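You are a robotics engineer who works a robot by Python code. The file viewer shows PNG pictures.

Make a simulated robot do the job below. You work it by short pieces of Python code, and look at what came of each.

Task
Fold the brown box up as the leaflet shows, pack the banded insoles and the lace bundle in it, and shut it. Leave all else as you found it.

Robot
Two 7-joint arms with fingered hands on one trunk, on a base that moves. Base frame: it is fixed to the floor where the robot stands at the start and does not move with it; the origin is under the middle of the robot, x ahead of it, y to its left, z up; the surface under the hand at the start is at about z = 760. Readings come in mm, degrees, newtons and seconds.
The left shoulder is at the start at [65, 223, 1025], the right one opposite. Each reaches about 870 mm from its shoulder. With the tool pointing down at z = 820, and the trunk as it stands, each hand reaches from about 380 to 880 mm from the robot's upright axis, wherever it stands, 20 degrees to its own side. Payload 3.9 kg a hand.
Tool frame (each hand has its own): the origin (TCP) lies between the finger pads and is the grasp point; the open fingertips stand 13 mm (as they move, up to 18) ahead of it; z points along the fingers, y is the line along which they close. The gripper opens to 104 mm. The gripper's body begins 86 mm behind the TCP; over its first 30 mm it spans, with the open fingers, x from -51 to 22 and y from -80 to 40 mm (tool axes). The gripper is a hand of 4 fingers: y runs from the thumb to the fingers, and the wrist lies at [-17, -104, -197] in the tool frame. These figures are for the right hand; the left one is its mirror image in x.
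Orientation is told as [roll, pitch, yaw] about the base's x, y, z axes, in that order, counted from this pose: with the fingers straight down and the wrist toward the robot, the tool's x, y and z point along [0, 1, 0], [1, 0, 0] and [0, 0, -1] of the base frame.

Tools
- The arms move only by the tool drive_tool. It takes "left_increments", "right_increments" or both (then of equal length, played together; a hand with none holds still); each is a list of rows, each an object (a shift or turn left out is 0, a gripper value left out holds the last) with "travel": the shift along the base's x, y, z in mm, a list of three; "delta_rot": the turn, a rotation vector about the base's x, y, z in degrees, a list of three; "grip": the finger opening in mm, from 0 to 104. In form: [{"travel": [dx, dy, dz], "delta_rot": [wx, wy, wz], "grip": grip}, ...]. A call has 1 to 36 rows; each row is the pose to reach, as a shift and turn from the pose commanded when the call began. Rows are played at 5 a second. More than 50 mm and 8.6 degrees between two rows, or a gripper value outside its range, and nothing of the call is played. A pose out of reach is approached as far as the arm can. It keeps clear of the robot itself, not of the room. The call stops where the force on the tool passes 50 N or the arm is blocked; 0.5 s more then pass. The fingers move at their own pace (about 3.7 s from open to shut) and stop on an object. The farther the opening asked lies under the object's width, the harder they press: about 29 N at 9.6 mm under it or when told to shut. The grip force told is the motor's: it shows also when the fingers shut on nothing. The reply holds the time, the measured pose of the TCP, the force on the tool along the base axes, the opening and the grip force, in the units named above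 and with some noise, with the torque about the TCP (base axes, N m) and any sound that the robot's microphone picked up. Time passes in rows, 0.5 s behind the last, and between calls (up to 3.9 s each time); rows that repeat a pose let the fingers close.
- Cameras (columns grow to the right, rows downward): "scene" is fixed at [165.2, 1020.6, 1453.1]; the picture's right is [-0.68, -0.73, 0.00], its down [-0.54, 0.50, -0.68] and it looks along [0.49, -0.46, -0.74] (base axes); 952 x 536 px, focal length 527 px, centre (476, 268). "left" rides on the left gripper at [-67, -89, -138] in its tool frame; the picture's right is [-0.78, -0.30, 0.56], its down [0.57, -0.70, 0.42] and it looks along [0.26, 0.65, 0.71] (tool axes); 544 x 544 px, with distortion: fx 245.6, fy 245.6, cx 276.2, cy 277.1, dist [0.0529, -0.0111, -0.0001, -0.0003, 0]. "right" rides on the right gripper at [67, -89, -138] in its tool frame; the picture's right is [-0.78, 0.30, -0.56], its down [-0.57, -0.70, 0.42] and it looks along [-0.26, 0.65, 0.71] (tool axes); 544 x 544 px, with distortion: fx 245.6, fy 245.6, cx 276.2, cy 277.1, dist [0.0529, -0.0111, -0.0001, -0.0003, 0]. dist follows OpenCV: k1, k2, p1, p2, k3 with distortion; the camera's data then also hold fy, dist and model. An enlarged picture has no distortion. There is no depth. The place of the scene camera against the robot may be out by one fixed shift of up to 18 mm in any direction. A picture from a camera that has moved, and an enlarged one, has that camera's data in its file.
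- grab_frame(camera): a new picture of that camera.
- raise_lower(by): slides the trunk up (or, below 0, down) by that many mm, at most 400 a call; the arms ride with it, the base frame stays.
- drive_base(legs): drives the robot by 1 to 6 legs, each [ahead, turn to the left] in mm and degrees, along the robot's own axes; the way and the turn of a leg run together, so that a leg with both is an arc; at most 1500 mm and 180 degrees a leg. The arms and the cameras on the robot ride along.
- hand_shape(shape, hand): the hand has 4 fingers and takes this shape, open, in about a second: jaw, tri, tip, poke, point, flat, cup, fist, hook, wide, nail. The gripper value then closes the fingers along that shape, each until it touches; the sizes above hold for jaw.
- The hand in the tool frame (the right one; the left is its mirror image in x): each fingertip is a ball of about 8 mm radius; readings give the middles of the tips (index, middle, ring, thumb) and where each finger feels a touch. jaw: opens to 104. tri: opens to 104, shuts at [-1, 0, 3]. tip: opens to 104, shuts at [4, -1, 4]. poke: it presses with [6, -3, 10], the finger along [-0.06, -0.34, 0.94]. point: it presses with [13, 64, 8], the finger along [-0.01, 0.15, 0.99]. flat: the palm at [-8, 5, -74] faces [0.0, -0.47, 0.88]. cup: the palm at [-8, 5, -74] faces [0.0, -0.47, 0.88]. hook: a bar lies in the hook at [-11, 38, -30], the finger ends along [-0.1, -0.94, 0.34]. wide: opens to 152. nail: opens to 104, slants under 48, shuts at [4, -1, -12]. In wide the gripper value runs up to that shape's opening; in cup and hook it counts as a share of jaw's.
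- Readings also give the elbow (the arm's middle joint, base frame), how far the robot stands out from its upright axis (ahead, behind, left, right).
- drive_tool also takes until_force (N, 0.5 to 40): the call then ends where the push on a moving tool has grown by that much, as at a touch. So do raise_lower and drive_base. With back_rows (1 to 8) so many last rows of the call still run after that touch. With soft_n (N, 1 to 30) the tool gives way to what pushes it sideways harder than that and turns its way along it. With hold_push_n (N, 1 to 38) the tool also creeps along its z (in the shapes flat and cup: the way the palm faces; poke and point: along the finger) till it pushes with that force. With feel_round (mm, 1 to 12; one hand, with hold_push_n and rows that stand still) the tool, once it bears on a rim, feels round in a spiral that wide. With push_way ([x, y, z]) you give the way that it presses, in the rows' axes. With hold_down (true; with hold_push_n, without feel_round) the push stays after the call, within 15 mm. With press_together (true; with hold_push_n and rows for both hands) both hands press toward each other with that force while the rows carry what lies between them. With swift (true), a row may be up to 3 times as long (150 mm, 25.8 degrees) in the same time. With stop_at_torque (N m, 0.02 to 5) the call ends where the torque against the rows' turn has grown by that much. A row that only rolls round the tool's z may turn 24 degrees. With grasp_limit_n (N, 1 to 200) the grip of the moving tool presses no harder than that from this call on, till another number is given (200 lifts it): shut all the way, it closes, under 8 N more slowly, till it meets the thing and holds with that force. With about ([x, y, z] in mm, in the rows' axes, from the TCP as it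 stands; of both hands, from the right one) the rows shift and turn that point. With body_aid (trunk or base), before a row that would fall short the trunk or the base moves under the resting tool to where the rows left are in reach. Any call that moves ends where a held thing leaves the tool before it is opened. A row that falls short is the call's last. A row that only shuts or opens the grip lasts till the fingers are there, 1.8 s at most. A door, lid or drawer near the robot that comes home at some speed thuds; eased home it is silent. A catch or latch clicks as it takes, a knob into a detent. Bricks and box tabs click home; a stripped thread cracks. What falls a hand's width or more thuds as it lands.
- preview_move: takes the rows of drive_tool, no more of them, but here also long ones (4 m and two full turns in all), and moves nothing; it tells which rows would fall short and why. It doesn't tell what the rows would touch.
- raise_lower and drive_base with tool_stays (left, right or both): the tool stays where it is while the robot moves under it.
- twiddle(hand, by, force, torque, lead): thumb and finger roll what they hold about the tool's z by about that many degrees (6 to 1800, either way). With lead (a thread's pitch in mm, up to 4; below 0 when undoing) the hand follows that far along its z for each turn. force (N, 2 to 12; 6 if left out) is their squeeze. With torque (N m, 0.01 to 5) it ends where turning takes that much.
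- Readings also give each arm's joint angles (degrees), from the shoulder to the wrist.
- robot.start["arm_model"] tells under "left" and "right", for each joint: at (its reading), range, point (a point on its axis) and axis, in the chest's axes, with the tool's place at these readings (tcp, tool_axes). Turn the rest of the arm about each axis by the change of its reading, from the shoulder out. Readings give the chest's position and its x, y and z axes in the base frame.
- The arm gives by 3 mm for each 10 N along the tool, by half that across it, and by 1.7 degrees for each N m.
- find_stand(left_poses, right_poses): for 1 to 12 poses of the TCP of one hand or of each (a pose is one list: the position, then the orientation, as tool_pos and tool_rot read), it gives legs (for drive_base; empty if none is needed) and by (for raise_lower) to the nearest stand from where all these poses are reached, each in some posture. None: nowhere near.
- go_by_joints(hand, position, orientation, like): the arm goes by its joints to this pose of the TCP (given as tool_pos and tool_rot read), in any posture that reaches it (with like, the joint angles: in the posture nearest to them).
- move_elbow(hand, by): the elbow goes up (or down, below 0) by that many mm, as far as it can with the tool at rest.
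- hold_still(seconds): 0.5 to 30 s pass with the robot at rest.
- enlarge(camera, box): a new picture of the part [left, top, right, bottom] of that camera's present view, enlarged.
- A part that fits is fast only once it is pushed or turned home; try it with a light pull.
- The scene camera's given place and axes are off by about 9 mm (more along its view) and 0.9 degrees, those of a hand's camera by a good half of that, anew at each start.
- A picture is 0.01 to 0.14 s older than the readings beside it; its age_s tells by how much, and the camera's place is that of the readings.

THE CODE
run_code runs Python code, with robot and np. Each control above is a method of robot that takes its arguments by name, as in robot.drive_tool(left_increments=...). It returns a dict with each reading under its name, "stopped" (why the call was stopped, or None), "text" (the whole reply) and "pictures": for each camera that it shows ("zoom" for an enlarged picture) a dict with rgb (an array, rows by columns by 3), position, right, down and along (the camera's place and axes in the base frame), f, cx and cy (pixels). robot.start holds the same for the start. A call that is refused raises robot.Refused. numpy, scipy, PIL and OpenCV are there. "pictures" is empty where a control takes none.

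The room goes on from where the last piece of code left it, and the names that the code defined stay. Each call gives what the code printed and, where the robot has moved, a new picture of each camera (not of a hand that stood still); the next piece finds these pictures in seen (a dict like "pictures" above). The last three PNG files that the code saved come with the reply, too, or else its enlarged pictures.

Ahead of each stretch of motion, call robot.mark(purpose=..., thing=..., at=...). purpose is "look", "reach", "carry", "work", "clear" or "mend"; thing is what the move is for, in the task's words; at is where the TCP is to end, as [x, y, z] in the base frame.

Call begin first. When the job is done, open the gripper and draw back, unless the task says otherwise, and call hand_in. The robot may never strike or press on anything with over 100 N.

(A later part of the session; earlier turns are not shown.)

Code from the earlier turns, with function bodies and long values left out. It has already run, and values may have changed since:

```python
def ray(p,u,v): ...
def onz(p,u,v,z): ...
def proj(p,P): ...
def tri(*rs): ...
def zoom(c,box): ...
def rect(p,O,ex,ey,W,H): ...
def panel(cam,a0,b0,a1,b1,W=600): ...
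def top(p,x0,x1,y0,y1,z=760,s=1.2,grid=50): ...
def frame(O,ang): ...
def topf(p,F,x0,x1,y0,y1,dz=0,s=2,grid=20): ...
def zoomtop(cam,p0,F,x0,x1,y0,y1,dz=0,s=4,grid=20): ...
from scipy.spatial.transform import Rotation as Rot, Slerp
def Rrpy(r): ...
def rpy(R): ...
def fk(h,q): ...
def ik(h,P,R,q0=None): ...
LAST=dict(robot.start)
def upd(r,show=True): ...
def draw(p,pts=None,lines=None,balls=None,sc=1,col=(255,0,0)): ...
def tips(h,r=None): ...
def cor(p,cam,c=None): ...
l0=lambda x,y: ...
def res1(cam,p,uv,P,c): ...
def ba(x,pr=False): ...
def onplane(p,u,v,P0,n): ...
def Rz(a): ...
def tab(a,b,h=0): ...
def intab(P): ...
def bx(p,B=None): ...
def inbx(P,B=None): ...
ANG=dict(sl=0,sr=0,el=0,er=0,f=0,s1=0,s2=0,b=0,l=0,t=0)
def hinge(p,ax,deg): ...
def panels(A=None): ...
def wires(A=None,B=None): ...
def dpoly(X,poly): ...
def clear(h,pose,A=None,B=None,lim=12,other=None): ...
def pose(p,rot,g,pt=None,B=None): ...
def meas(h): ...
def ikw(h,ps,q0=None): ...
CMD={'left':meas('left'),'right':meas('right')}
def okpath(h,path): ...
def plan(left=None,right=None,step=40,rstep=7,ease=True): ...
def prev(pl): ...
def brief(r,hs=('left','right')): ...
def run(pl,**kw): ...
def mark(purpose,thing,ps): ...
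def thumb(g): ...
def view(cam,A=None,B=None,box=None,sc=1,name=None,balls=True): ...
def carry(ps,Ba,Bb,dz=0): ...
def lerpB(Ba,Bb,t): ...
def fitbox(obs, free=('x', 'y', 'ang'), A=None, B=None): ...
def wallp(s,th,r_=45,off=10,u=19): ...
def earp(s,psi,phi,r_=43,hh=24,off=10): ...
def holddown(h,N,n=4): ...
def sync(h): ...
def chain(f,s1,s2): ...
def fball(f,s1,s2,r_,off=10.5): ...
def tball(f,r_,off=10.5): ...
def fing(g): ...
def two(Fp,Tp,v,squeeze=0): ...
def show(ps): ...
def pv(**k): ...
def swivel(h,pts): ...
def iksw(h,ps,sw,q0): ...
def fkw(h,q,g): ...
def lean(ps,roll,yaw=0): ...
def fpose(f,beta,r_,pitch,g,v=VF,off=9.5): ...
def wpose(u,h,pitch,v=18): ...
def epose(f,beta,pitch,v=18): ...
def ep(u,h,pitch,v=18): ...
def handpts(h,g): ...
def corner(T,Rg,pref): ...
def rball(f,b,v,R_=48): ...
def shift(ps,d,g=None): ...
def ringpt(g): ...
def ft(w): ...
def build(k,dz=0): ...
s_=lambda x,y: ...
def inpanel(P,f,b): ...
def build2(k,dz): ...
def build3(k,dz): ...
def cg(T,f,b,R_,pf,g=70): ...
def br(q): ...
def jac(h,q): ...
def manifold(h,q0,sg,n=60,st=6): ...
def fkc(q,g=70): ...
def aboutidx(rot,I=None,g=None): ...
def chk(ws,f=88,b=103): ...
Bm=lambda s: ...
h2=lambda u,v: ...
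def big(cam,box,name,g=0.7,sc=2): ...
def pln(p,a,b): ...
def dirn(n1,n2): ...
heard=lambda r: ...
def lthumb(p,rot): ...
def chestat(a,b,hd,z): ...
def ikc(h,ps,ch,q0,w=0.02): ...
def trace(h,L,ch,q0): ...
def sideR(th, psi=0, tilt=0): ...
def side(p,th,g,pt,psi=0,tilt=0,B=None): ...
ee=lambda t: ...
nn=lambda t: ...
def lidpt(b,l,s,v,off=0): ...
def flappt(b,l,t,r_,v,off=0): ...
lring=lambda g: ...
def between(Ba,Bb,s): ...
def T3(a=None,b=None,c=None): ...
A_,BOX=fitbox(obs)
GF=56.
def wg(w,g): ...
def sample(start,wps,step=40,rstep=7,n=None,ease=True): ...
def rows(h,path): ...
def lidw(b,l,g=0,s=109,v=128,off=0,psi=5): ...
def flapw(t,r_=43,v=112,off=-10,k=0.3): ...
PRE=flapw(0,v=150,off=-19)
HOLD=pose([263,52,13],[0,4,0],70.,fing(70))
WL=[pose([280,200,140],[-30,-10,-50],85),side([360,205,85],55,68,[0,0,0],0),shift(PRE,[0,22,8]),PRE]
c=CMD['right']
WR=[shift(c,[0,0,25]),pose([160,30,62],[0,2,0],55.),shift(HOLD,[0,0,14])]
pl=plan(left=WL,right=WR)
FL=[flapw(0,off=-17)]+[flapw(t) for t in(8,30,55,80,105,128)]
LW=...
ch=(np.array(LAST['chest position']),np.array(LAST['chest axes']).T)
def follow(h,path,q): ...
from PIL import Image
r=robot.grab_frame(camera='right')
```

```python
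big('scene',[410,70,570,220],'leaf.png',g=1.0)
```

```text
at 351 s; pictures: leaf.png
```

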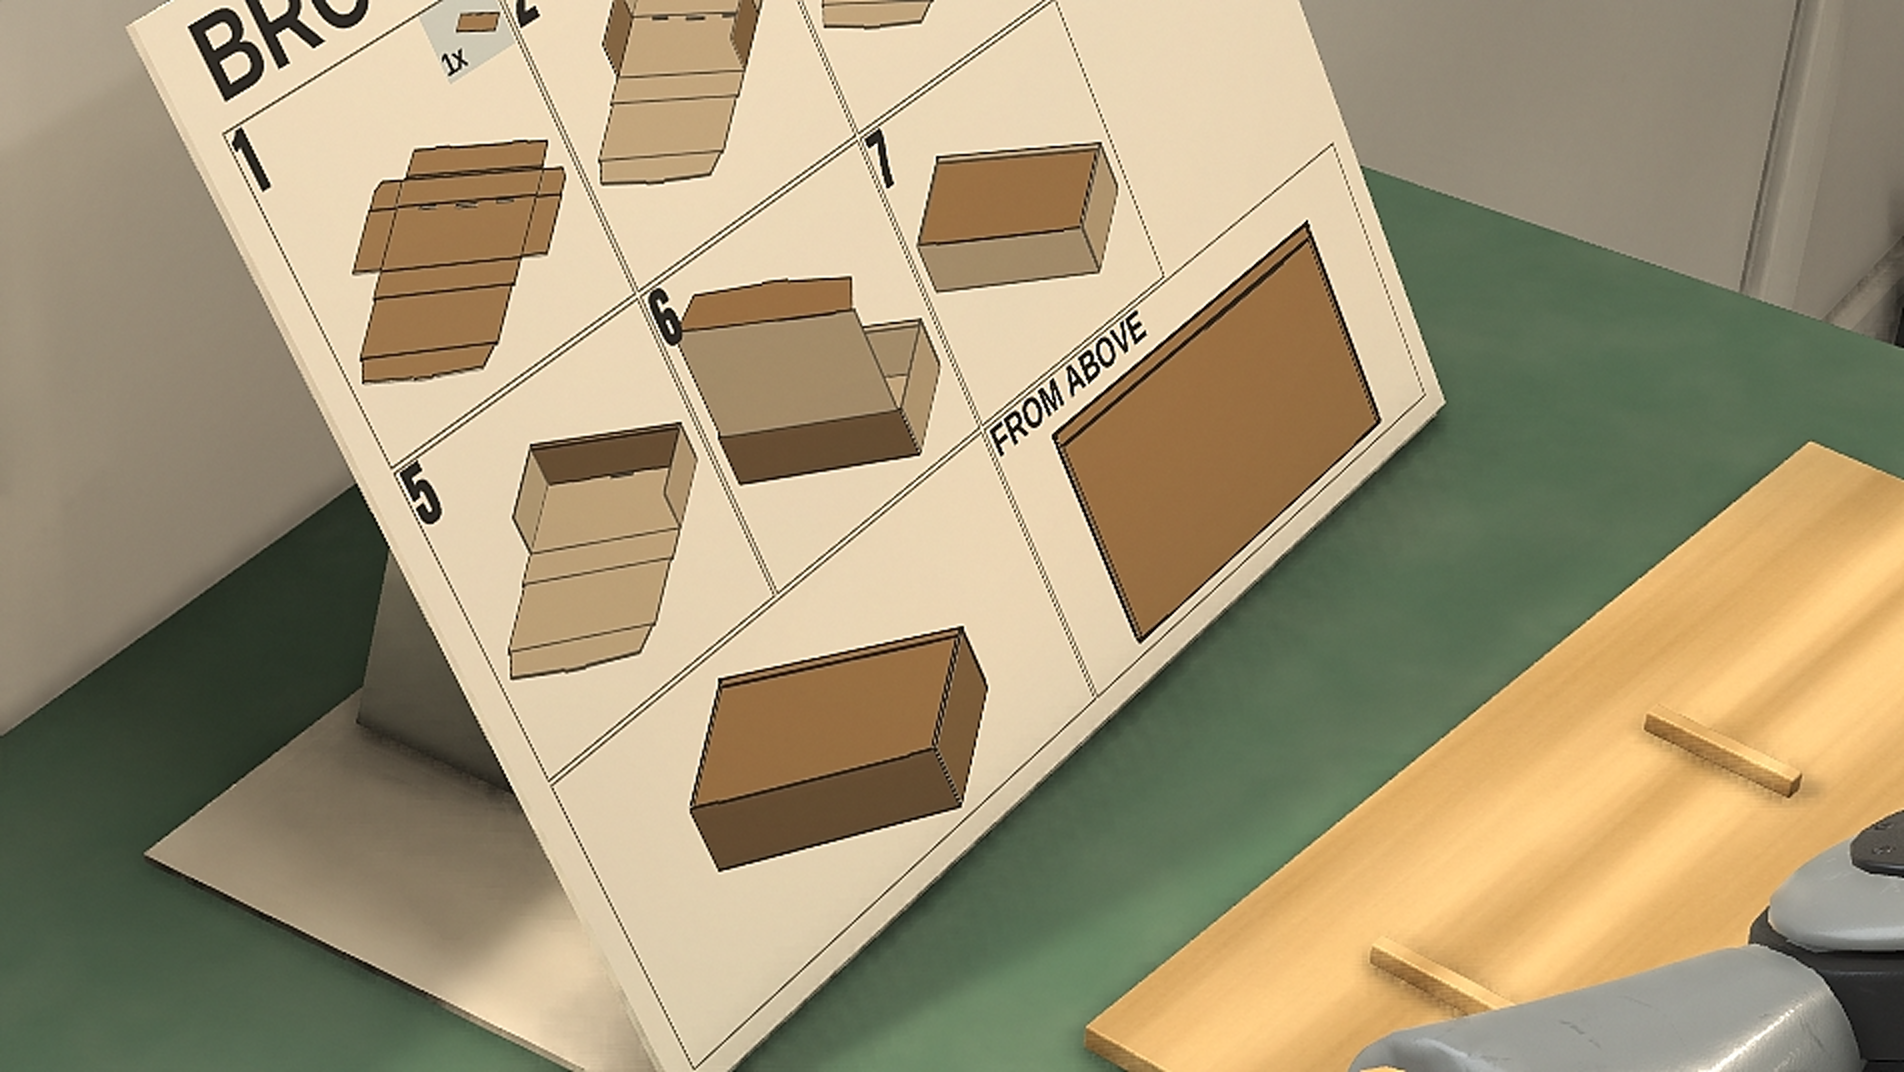

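```python
print({k:v for k,v in LAST.items() if 'chest' in k or 'elbow' in k})
print(ch)
L=[('pre',PRE)]+[('fl%d'%i,p) for i,p in enumerate(FL)]+[('fl135',flapw(135)),('out',flapw(100,v=165)),('lpre',lidw(0,0,30,v=170)),('l0',lidw(0,0,30))]+[('b%d'%b,lidw(b,0)) for b in(20,45,70,90)]+[('l%d'%l,lidw(90,l)) for l in (20,40,55)]
print('from now'); trace('left',L,ch,LAST['left_joint angles'])
print('from natural'); trace('left',L,ch,[37,5,29,63,39,-76,111])
for t,p in zip([0,8,30,55,80,105,128,135],FL+[flapw(135)]):
    print(t,show(p),clear('left',p,{'t':t},other=HOLD),clear('right',HOLD,{'t':t}))
for p in(lidw(0,0,30,v=170),lidw(0,0,30),lidw(0,0,0)):
    print(show(p),clear('left',p,{'t':70},other=HOLD))
```

```text
{'left_elbow': [158.9, 1158.6, 1059.7], 'right_elbow': [361.5, 513.6, 991.6], 'chest position': [-29.4, 692.4, 1126.9], 'chest axes': [[0.9674, 0.2532, -0.0003], [-0.2532, 0.9674, 0.0], [0.0003, 0.0001, 1.0]]}
(array([ -29.4,  692.4, 1126.9]), array([[ 1. , -0.3,  0. ],
       [ 0.3,  1. ,  0. ],
       [-0. ,  0. ,  1. ]]))
from now
   pre [ 56.  54. -72.  64. 135. -30. 114.] err 0.0 elbow [-105.  267.  295.] wrist [200. 241. 123.]
   fl0 [ 57.  49. -71.  61. 130. -29. 119.] err 0.0 elbow [-90. 246. 288.] wrist [220. 208. 125.]
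   fl1 [ 57.  51. -70.  64. 126. -28. 121.] err 0.0 elbow [-95. 254. 291.] wrist [218. 208. 137.]
   fl2 [ 56.  54. -69.  71. 121. -25. 120.] err 0.0 elbow [-103.  266.  297.] wrist [211. 205. 151.]
   fl3 [ 57.  58. -71.  79. 115. -19. 121.] err 0.0 elbow [-113.  280.  310.] wrist [198. 197. 166.]
   fl4 [ 61.  63. -80.  88. 107. -11. 126.] err 0.0 elbow [-118.  291.  333.] wrist [179. 185. 175.]
   fl5 [  81.   63. -108.   94.  126.    7.  114.] err 0.0 elbow [-96. 275. 400.] wrist [152. 168. 174.]
   fl6 [  87.   62. -117.   99.  137.   17.  101.] err 0.0 elbow [-89. 265. 416.] wrist [124. 151. 161.]
   fl135 [  87.   62. -117.  100.  139.   20.   97.] err 0.0 elbow [-88. 265. 415.] wrist [117. 147. 156.]
   out [ 67.  73. -90.  96. 134.  -4.  97.] err 0.0 elbow [-142.  314.  375.] wrist [130. 217. 175.]
   lpre [ 54.  65. -78.  85. 142. -22. 107.] err 0.0 elbow [-141.  305.  315.] wrist [129. 224. 106.]
   l0 [ 56.  60. -80.  82. 135. -20. 115.] err 0.0 elbow [-120.  286.  307.] wrist [151. 188. 106.]
   b20 [  76.   66. -104.   98.  141.    5.  107.] err 0.0 elbow [-111.  290.  385.] wrist [113. 165. 145.]
   b45 [  86.   70. -114.  114.  151.   30.   80.] err 0.0 elbow [-119.  293.  426.] wrist [ 54. 129. 170.]
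   b70 [  83.   72. -112.  127.  145.   53.   58.] err 0.0 elbow [-129.  302.  416.] wrist [ -8.  91. 163.]
   b90 [  74.   70. -110.  133.  131.   69.   41.] err 0.0 elbow [-126.  302.  383.] wrist [-53.  64. 135.]
   l20 [  65.   65. -110.  131.  113.   78.   26.] err 0.0 elbow [-126.  299.  342.] wrist [-69.  54.  95.]
   l40 [  56.   61. -109.  124.   94.   82.   13.] err 0.0 elbow [-131.  293.  301.] wrist [-73.  51.  50.]
   l55 [  50.   58. -107.  117.   81.   83.    5.] err 0.0 elbow [-141.  289.  271.] wrist [-67.  55.  18.]
from natural
   pre [ 37.   5.  27.  62.  40. -75. 112.] err 0.0 elbow [-120.  100.  154.] wrist [200. 241. 123.]
   fl0 [ 40.   4.  23.  58.  40. -70. 114.] err 0.0 elbow [-109.   92.  163.] wrist [220. 208. 125.]
   fl1 [ 39.   5.  21.  61.  41. -71. 114.] err 0.0 elbow [-113.   95.  160.] wrist [218. 208. 137.]
   fl2 [ 36.   5.  18.  67.  42. -70. 111.] err 0.0 elbow [-123.   98.  151.] wrist [211. 205. 151.]
   fl3 [ 32.   5.  14.  75.  43. -70. 108.] err 0.0 elbow [-139.  101.  139.] wrist [198. 197. 166.]
   fl4 [ 27.   6.  10.  83.  43. -68. 105.] err 0.0 elbow [-160.  105.  125.] wrist [179. 185. 175.]
   fl5 [ 21.   6.   5.  91.  42. -64. 102.] err 0.0 elbow [-188.  108.  110.] wrist [152. 168. 174.]
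   fl6 [ 15.   6.   1.  97.  40. -58. 100.] err 0.0 elbow [-218.  109.   97.] wrist [124. 151. 161.]
   fl135 [ 13.   8.  -1.  98.  40. -55. 100.] err 0.0 elbow [-228.  114.   95.] wrist [117. 147. 156.]
   out [ 17.  15.   5.  94.  51. -65. 104.] err 0.0 elbow [-209.  152.  110.] wrist [130. 217. 175.]
   lpre [ 16.  13.   6.  86.  57. -74. 120.] err 0.0 elbow [-215.  145.  105.] wrist [129. 224. 106.]
   l0 [ 19.  12.   2.  82.  55. -70. 122.] err 0.0 elbow [-197.  134.  110.] wrist [151. 188. 106.]
   b20 [ 12.  12.  -2.  98.  46. -61. 118.] err 0.0 elbow [-234.  134.   96.] wrist [113. 165. 145.]
   b45 [  2.  11.  -8. 113.  34. -48. 109.] err 0.0 elbow [-286.  128.   84.] wrist [ 54. 129. 170.]
   b70 [ -9.  11. -17. 123.  21. -30.  97.] err 0.0 elbow [-347.  120.   81.] wrist [ -8.  91. 163.]
   b90 [-18.  12. -24. 125.  11. -10.  87.] err 0.0 elbow [-393.  122.   88.] wrist [-53.  64. 135.]
   l20 [-20.  16. -28. 120.   5.  11.  77.] err 0.0 elbow [-408.  136.   94.] wrist [-69.  54.  95.]
   l40 [-19.  18. -31. 111.  -1.  30.  66.] err 0.0 elbow [-404.  147.   96.] wrist [-73.  51.  50.]
   l55 [-16.  20. -33. 104.  -4.  44.  57.] err 0.0 elbow [-390.  155.   95.] wrist [-67.  55.  18.]
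code142:7: UserWarning: Gimbal lock detected. Setting third angle to zero since it is not possible to uniquely determine all angles.
  print(t,show(p),clear('left',p,{'t':t},other=HOLD),clear('right',HOLD,{'t':t}))
0 (array([398. , 118.8,  20.4]), array([-102.,   90.,    0.]), 56.0) ['flap-ring 7'] ['back-thumb 9', 'lid-index 1', 'table-index 2']
8 (array([397.5, 118.2,  34.7]), array([-100.9,   87.6,   -0. ]), 56.0) ['flap-ring1 -0'] ['back-thumb 9', 'lid-index 1', 'table-index 2']
30 (array([391.6, 116.5,  54.8]), array([-98.,  81.,  -0.]), 56.0) ['flap-ring1 -1'] ['back-thumb 9', 'lid-index 1', 'table-index 2']
55 (array([376.9, 114.7,  74.6]), array([-94.7,  73.5,   0. ]), 56.0) ['flap-ring1 -2'] ['back-thumb 9', 'lid-index 1', 'table-index 2']
80 (array([355.5, 112.8,  88.1]), array([-91.3,  66. ,  -0. ]), 56.0) ['flap-ring1 -1'] ['back-thumb 9', 'lid-index 1', 'table-index 2']
105 (array([330.6, 112. ,  93.2]), array([-90. ,  58.5,   0. ]), 56.0) ['flap-ring1 -1'] ['back-thumb 9', 'lid-index 1', 'table-index 2']
128 (array([307.7, 112. ,  89.9]), array([-90. ,  51.6,   0. ]), 56.0) ['flap-ring1 -1', 'HAND-thumb 33'] ['back-thumb 9', 'lid-index 1', 'table-index 2']
135 (array([301.1, 112. ,  87.4]), array([-90. ,  49.5,   0. ]), 56.0) ['flap-ring1 -0', 'HAND-thumb 28'] ['back-thumb 9', 'lid-index 1', 'flap-ring1 12', 'table-index 2']
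code142:9: UserWarning: Gimbal lock detected. Setting third angle to zero since it is not possible to uniquely determine all angles.
  print(show(p),clear('left',p,{'t':70},other=HOLD))
(array([304.7, 173.5,   1.4]), array([-95.,  90.,   0.]), 30.0) []
(array([304.7, 131.5,   1.4]), array([-95.,  90.,   0.]), 30.0) ['table-ring 11']
(array([304.7, 131.5,   1.4]), array([-95.,  90.,   0.]), 0.0) ['lid-thumb -0', 'flap-index 7']
at 351 s; pictures: none, as the robot has not moved
```

```python
import warnings;warnings.filterwarnings('ignore')
mark('reach','brown box (lid flap)',FL[0])
r=upd(robot.move_elbow(hand='left',by=-135),False);brief(r);print(r['left_elbow'])
mark('reach','brown box (lid)',HOLD)
r=run(plan(right=[HOLD]))
mark('work','brown box (hold the lid down)',HOLD)
r=holddown('right',30)
view('left',name='l0.png',sc=2);view('right',name='r0.png',sc=2);
```

```text
t 353.2 stopped: None {}
  left box [396.2 157.3  17.6] rot [ -1.6  89.7 100.1] F(box) [ 0.4 -0.3  0.1] gap 56.7 gf 0.0 err [-1.7  0.5 -0.8]
    tips [[406.9, 156.1, -18.4], [386.3, 151.3, -18.9], [364.0, 151.6, -18.6], [396.6, 153.3, 55.0]] q [ 31.  31. -14.  67.  76. -55. 127.]
  right box [221.2  51.2  33.2] rot [ 0.2  4.  -0. ] F(box) [ 0.  -0.4  0.3] gap 70.6 gf 0.2 err [ 0.8 -0.8 -0.5]
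    tips [[261.9, 62.0, 26.4], [262.4, 40.4, 26.1], [263.5, 17.8, 28.8], [177.5, 51.6, 33.1]] q [ 55.  24. -61.  82.  40. -63.  38.]
[124.4, 1091.5, 930.2]
t 353.8 stopped: None {"right joints allow a turn about the tool's z of": [90.0, -70.0]}
  left box [396.6 157.4  17.4] rot [-5.2 89.7 96.7] F(box) [ 0.6 -0.3  0.3] gap 56.7 gf 0.0 err [-1.4  0.6 -0.9]
    tips [[407.3, 156.2, -18.6], [386.7, 151.3, -19.1], [364.4, 151.5, -18.8], [397.0, 153.4, 54.8]] q [ 31.  31. -14.  67.  76. -55. 127.]
  right box [219.6  49.1  20.7] rot [ 0.1  4.  -0. ] F(box) [-0.3 -0.2  0.1] gap 70.6 gf 0.1 err [-0.8 -2.9  1. ]
    tips [[260.3, 59.9, 13.9], [260.8, 38.3, 13.6], [262.0, 15.7, 16.4], [175.9, 49.5, 20.5]] q [ 55.  23. -61.  81.  39. -62.  38.]
t 355.1 stopped: None {'left_mean force': [-0.01, 0.07, -0.22], 'right_mean force': [0.41, -2.25, 14.99], 'right_still pressing with': 30, 'right_touch': [[15.1, 44.2, 11.5], [-12.4, 40.3, 12.0], None, None], "right joints allow a turn about the tool's z of": [80.0, -70.0]}
  left box [394.2 158.2  20.4] rot [-72.7  89.8  29.1] F(box) [ 0.6  0.3 -0.1] gap 56.7 gf 0.0 err [-3.8  1.4  2.1]
    tips [[405.0, 156.9, -15.6], [384.4, 152.0, -16.1], [362.1, 152.3, -15.9], [394.4, 154.3, 57.8]] q [ 31.  31. -14.  67.  76. -55. 127.]
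  right box [221.9  51.6  15.5] rot [0.2 1.2 0.1] F(box) [-4.1 -2.4 24.1] gap 69.3 gf 0.0 err [0. 0. 0.]
    tips [[262.5, 63.5, 10.6], [262.7, 40.6, 11.7], [264.5, 18.2, 13.2], [178.3, 51.8, 13.2]] q [ 53.  23. -62.  81.  36. -59.  39.]
at 355 s; pictures: scene, right, left, l0.png, r0.png
```

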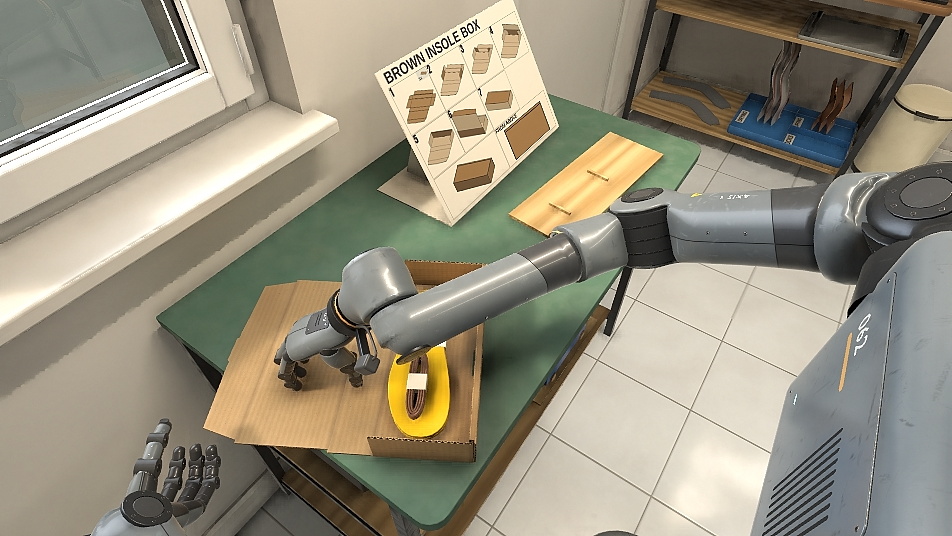

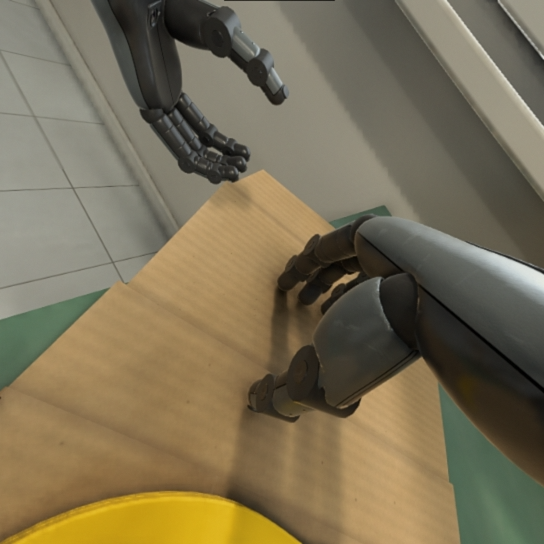

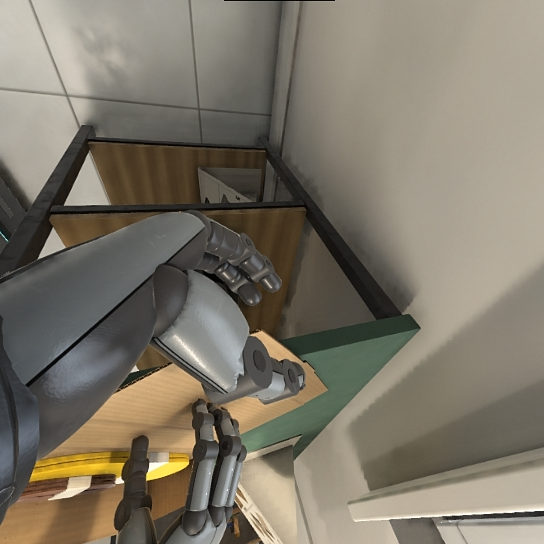

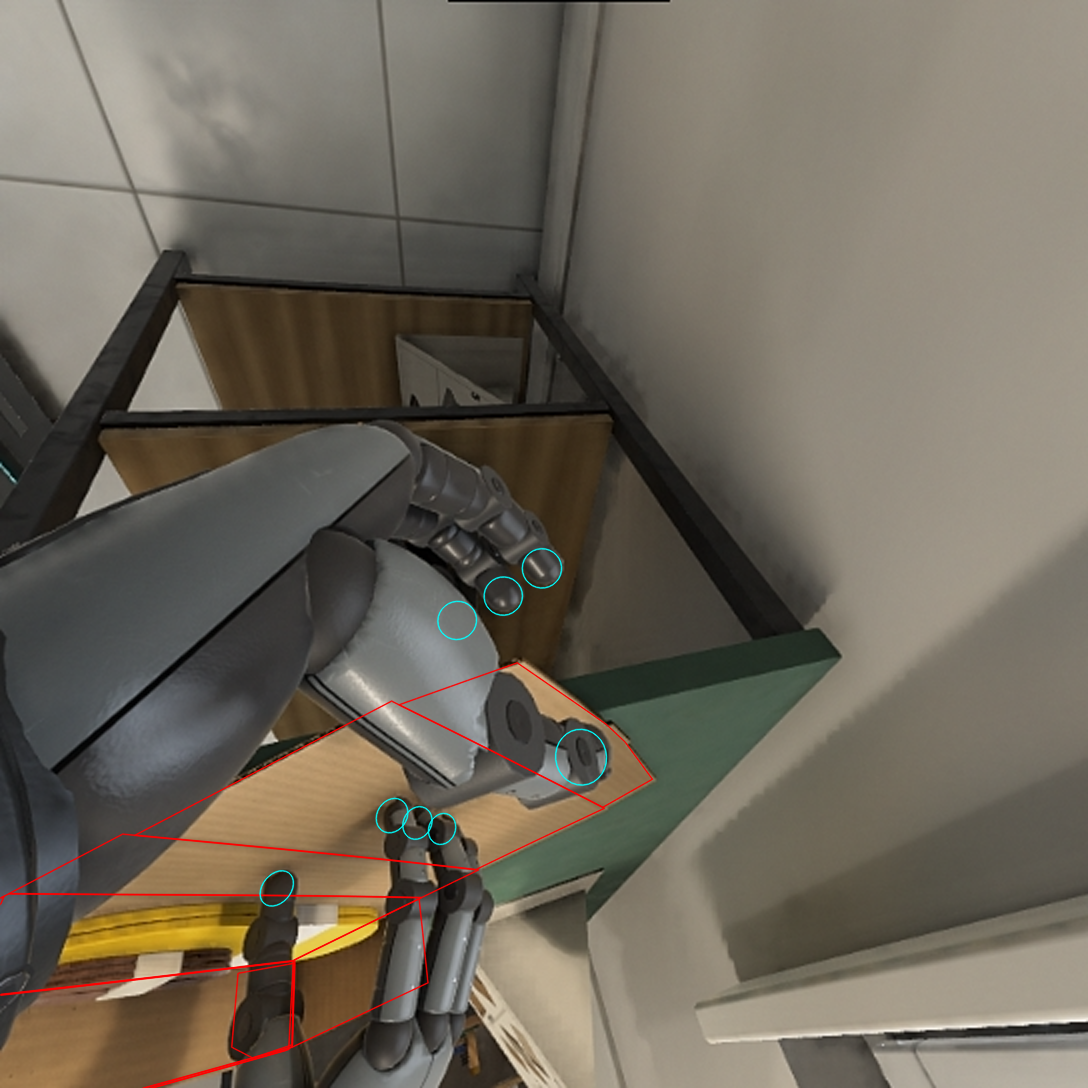

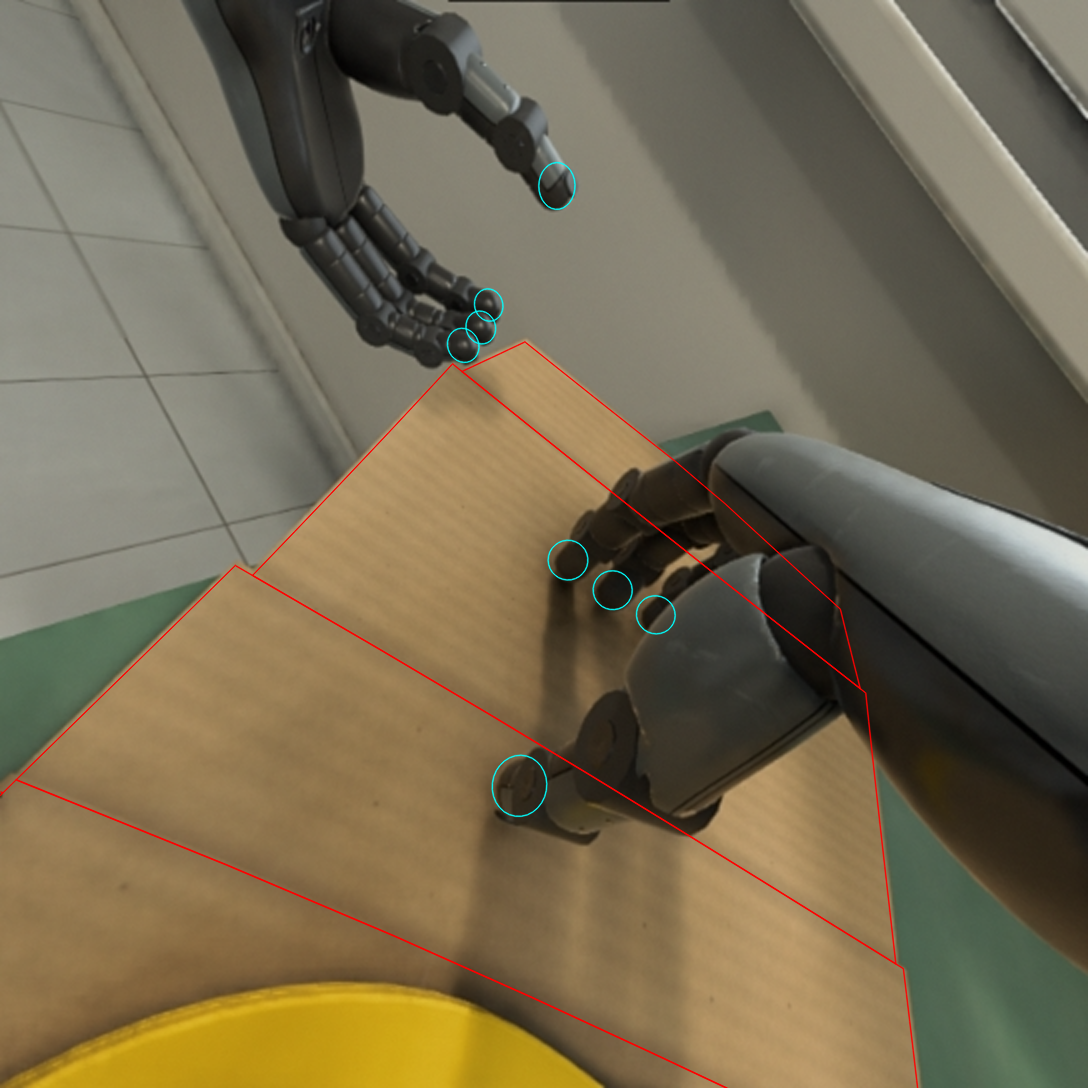

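```python
sync('left')
mark('work','brown box (fold the lid flap)',flapw(55))
pl=plan(left=[FL[0],flapw(8),flapw(30),flapw(55)],step=16)
r=run(pl)
view('right',{'t':55},name='r0.png',sc=2);view('scene',{'t':55},box=[130,230,520,490],name='s0.png',sc=2);
```

```text
t 357.4 stopped: None {'left_touch': [None, None, [34.7, 32.2, 0.0], None], 'right_still pressing with': 30, 'right_touch': [None, [-9.3, 40.0, 12.0], None, None], "left joints allow a turn about the tool's z of": [110.0, -50.0]}
  left box [377.9 114.1  71.8] rot [-94.1  73.2   0.4] F(box) [ 1.6  0.2 -6.8] gap 56.9 gf 0.1 err [ 1.1 -0.5 -2.8]
    tips [[398.3, 111.5, 40.3], [378.4, 109.3, 33.8], [357.4, 111.2, 25.4], [367.0, 110.2, 107.6]] q [ 31.  31. -17.  76.  69. -50. 121.]
  right box [222.4  51.2  15.2] rot [-0.5  0.7 -0. ] F(box) [-4.4 -3.  29.6] gap 71.3 gf 0.1 err [ 0.5 -0.3 -0.3]
    tips [[268.9, 62.2, 9.8], [262.4, 40.1, 11.6], [265.0, 17.8, 13.7], [178.8, 51.5, 12.5]] q [ 53.  23. -62.  81.  35. -58.  39.]
at 358 s; pictures: scene, left, r0.png, s0.png
```

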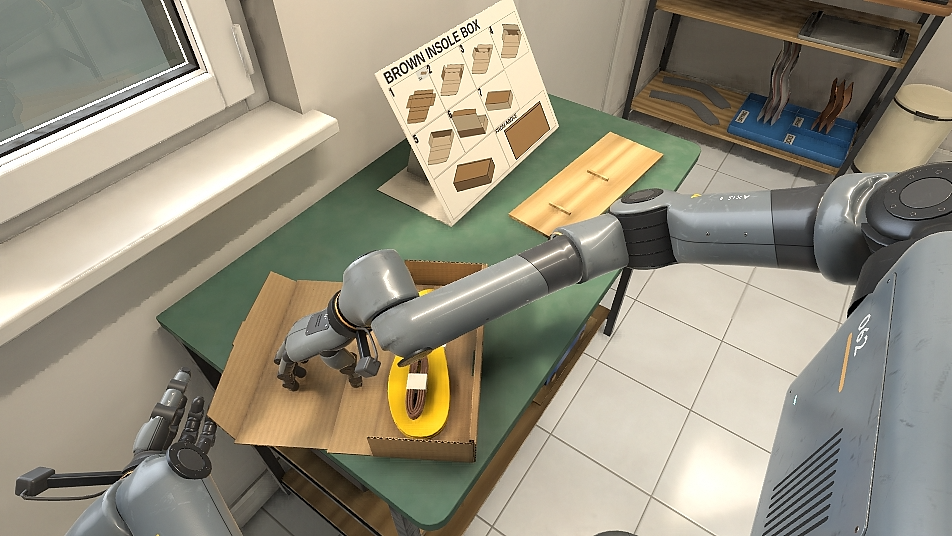

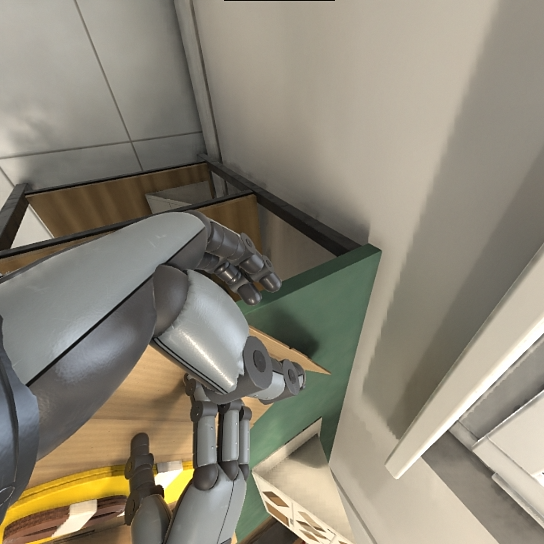

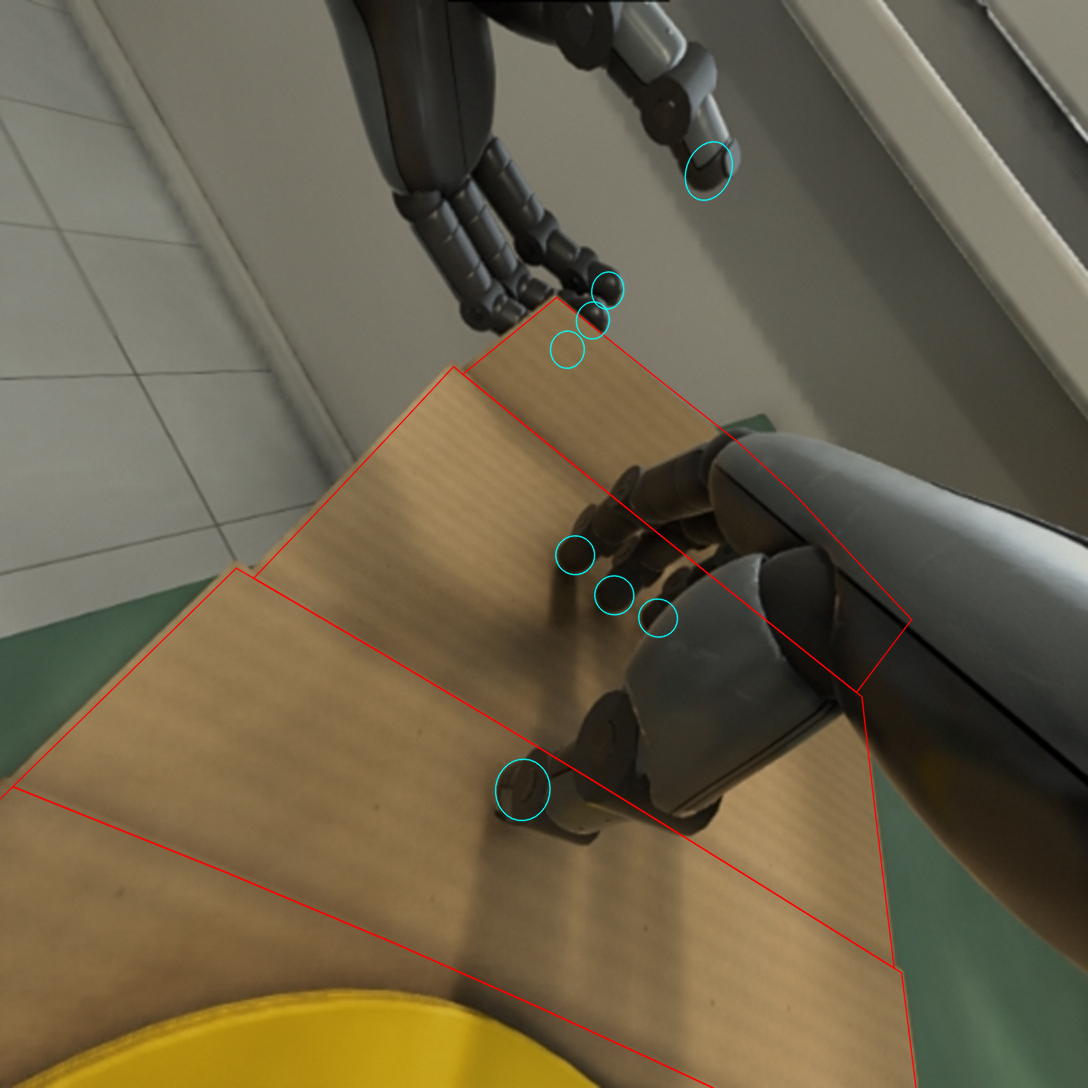

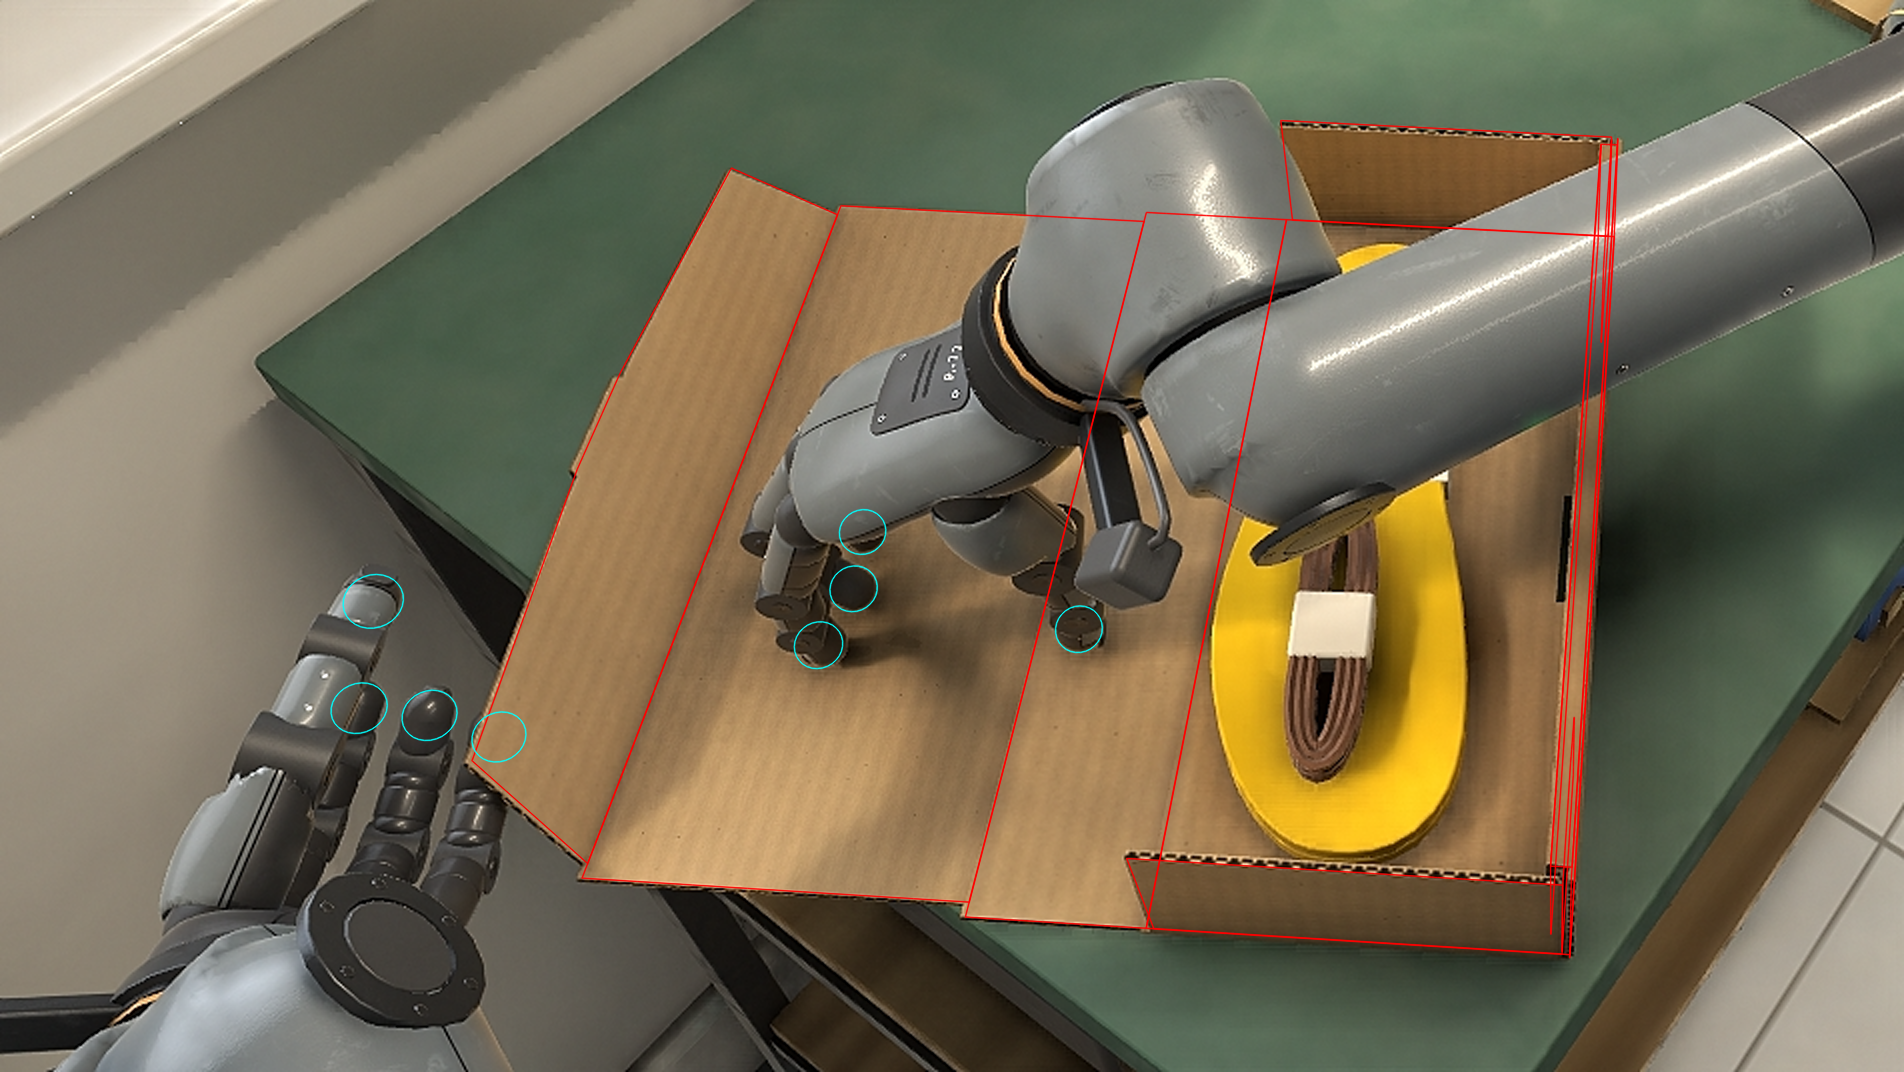

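```python
mark('work','brown box (fold the lid flap)',flapw(130))
pl=plan(left=[flapw(80),flapw(105),flapw(120),flapw(130)],step=14)
r=run(pl)
view('right',{'t':130},name='r0.png',sc=2);ps=view('scene',{'t':130},box=[130,230,520,490],name='s0.png',sc=2);
```

```text
t 360.1 stopped: None {'left_touch': [None, None, [40.8, 45.5, -18.2], None], 'right_still pressing with': 30, 'right_touch': [[14.3, 45.2, 11.9], [-9.2, 42.3, 11.7], None, None], "left joints allow a turn about the tool's z of": [120.0, -100.0]}
  left box [306.6 112.4  93.2] rot [-90.4  50.1  -0.2] F(box) [4.5 0.8 0.8] gap 56.4 gf 0.1 err [0.8 0.4 3.9]
    tips [[337.5, 108.8, 72.1], [321.7, 108.1, 58.2], [303.9, 112.3, 46.4], [282.3, 108.7, 121.7]] q [ 16.  32. -20.  98.  49. -39. 119.]
  right box [220.4  50.2  16.2] rot [-0.5  0.8 -0.2] F(box) [-10.9  -2.9  29.8] gap 69.8 gf 0.0 err [-1.6 -1.4  0.7]
    tips [[262.5, 61.2, 11.4], [263.8, 39.2, 12.3], [262.8, 16.6, 14.6], [176.7, 50.7, 13.6]] q [ 53.  23. -62.  81.  35. -59.  39.]
at 360 s; pictures: scene, left, r0.png, s0.png
```

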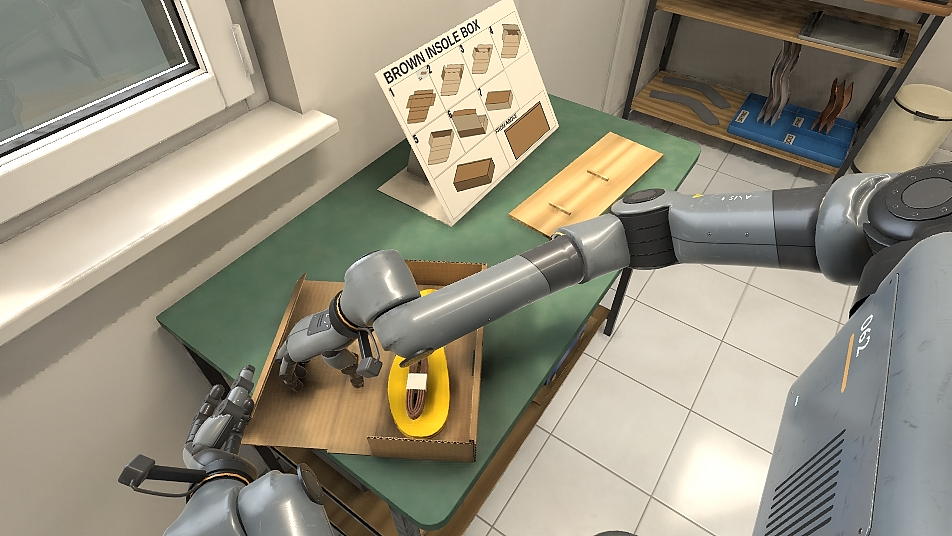

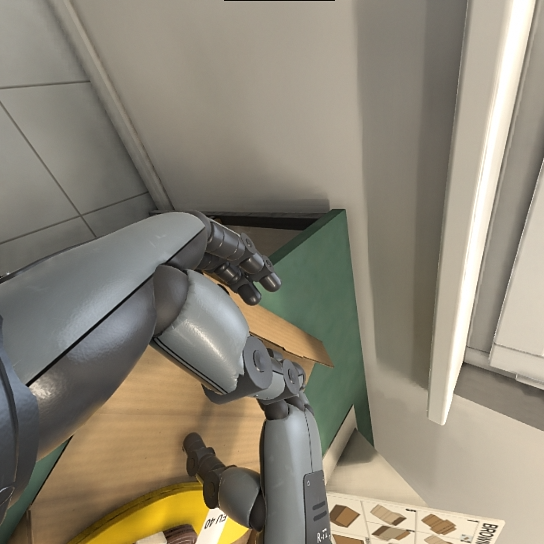

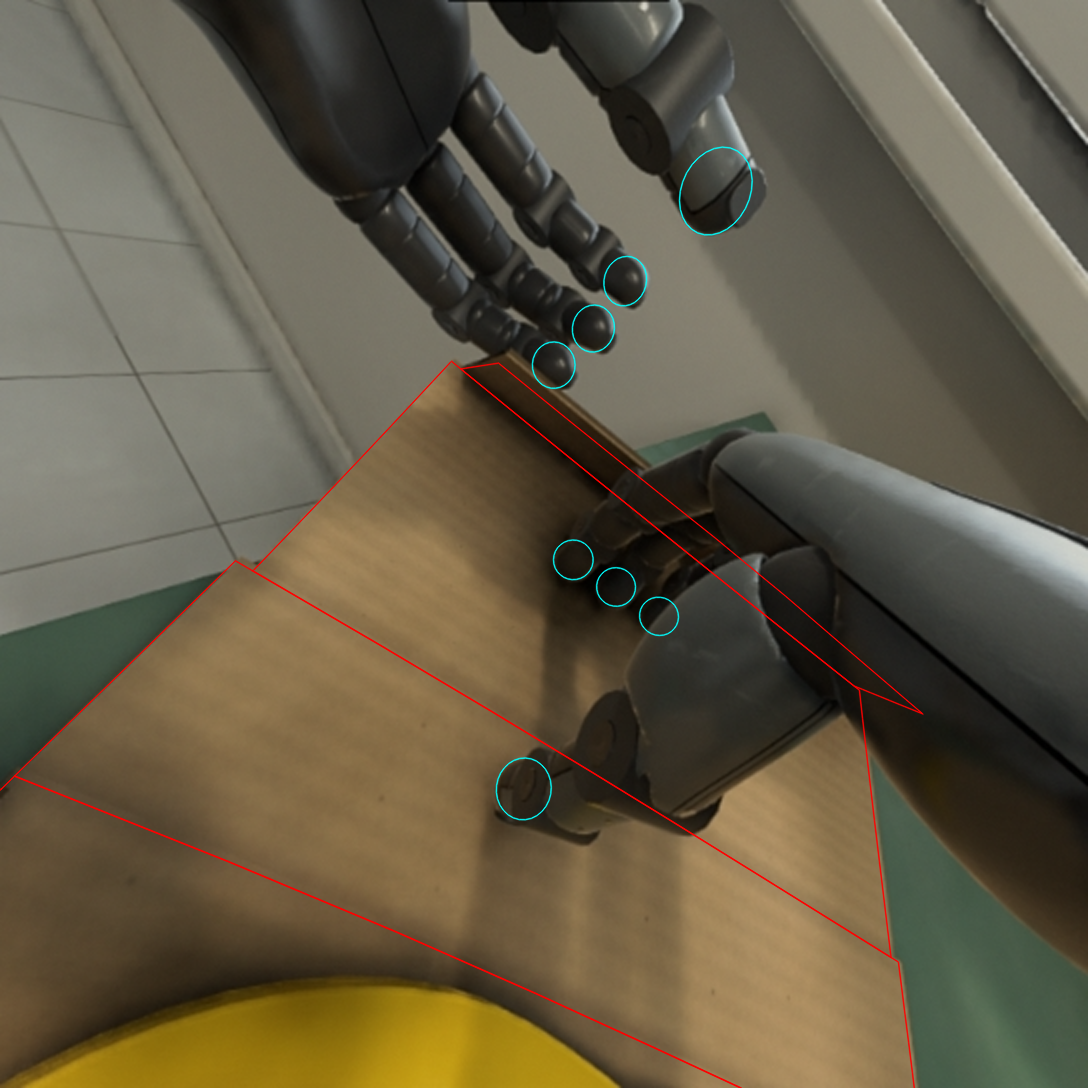

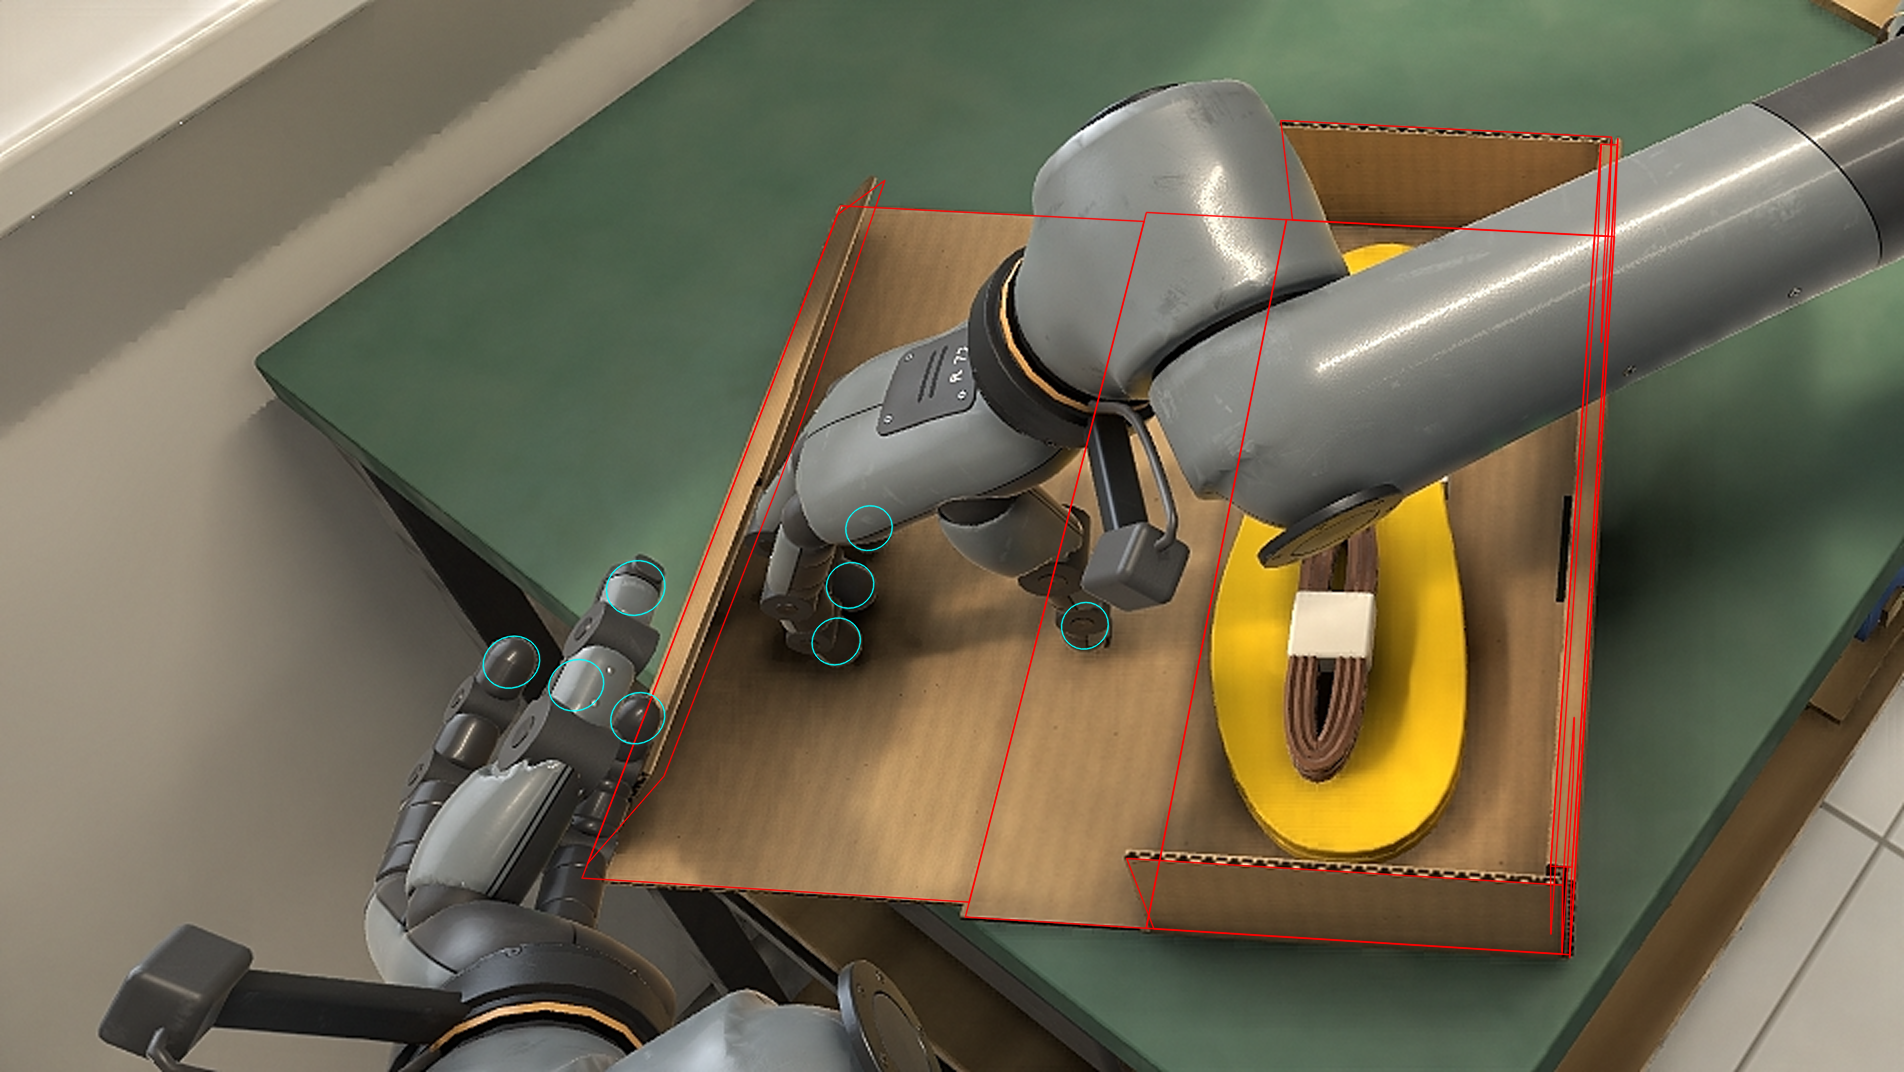

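```python
T=shift(flapw(138,r_=42),[0,0,-3])
mark('work','brown box (fold the lid flap)',T)
pl=plan(left=[T],step=4)
r=run(pl,until_force=6)
view('right',{'t':135},name='r0.png',sc=2);ps=view('scene',{'t':135},box=[130,230,520,490],name='s0.png',sc=2);
```

```text
t 361.6 stopped: None {'left_touch': [None, None, [39.9, 46.3, -18.2], None], 'right_still pressing with': 30, 'right_touch': [[15.6, 45.2, 11.7], [-9.4, 42.9, 11.9], None, None], "left joints allow a turn about the tool's z of": [120.0, -110.0]}
  left box [299.9 112.   89.6] rot [-90.1  47.6  -0.4] F(box) [4.9 1.2 4.6] gap 56.4 gf 0.0 err [ 0.7 -0.   7.1]
    tips [[331.7, 108.3, 69.9], [316.4, 107.7, 55.3], [299.3, 110.8, 41.4], [274.4, 108.4, 117.0]] q [ 15.  31. -20.  98.  47. -38. 118.]
  right box [220.   50.1  16.2] rot [-0.4  0.8 -0.2] F(box) [-10.1  -2.9  29.1] gap 70.7 gf 0.1 err [-1.9 -1.5  0.7]
    tips [[262.2, 61.1, 11.4], [263.4, 39.1, 12.3], [262.4, 16.5, 14.5], [176.4, 50.6, 13.6]] q [ 53.  23. -62.  81.  35. -59.  39.]
at 362 s; pictures: scene, left, r0.png, s0.png
```

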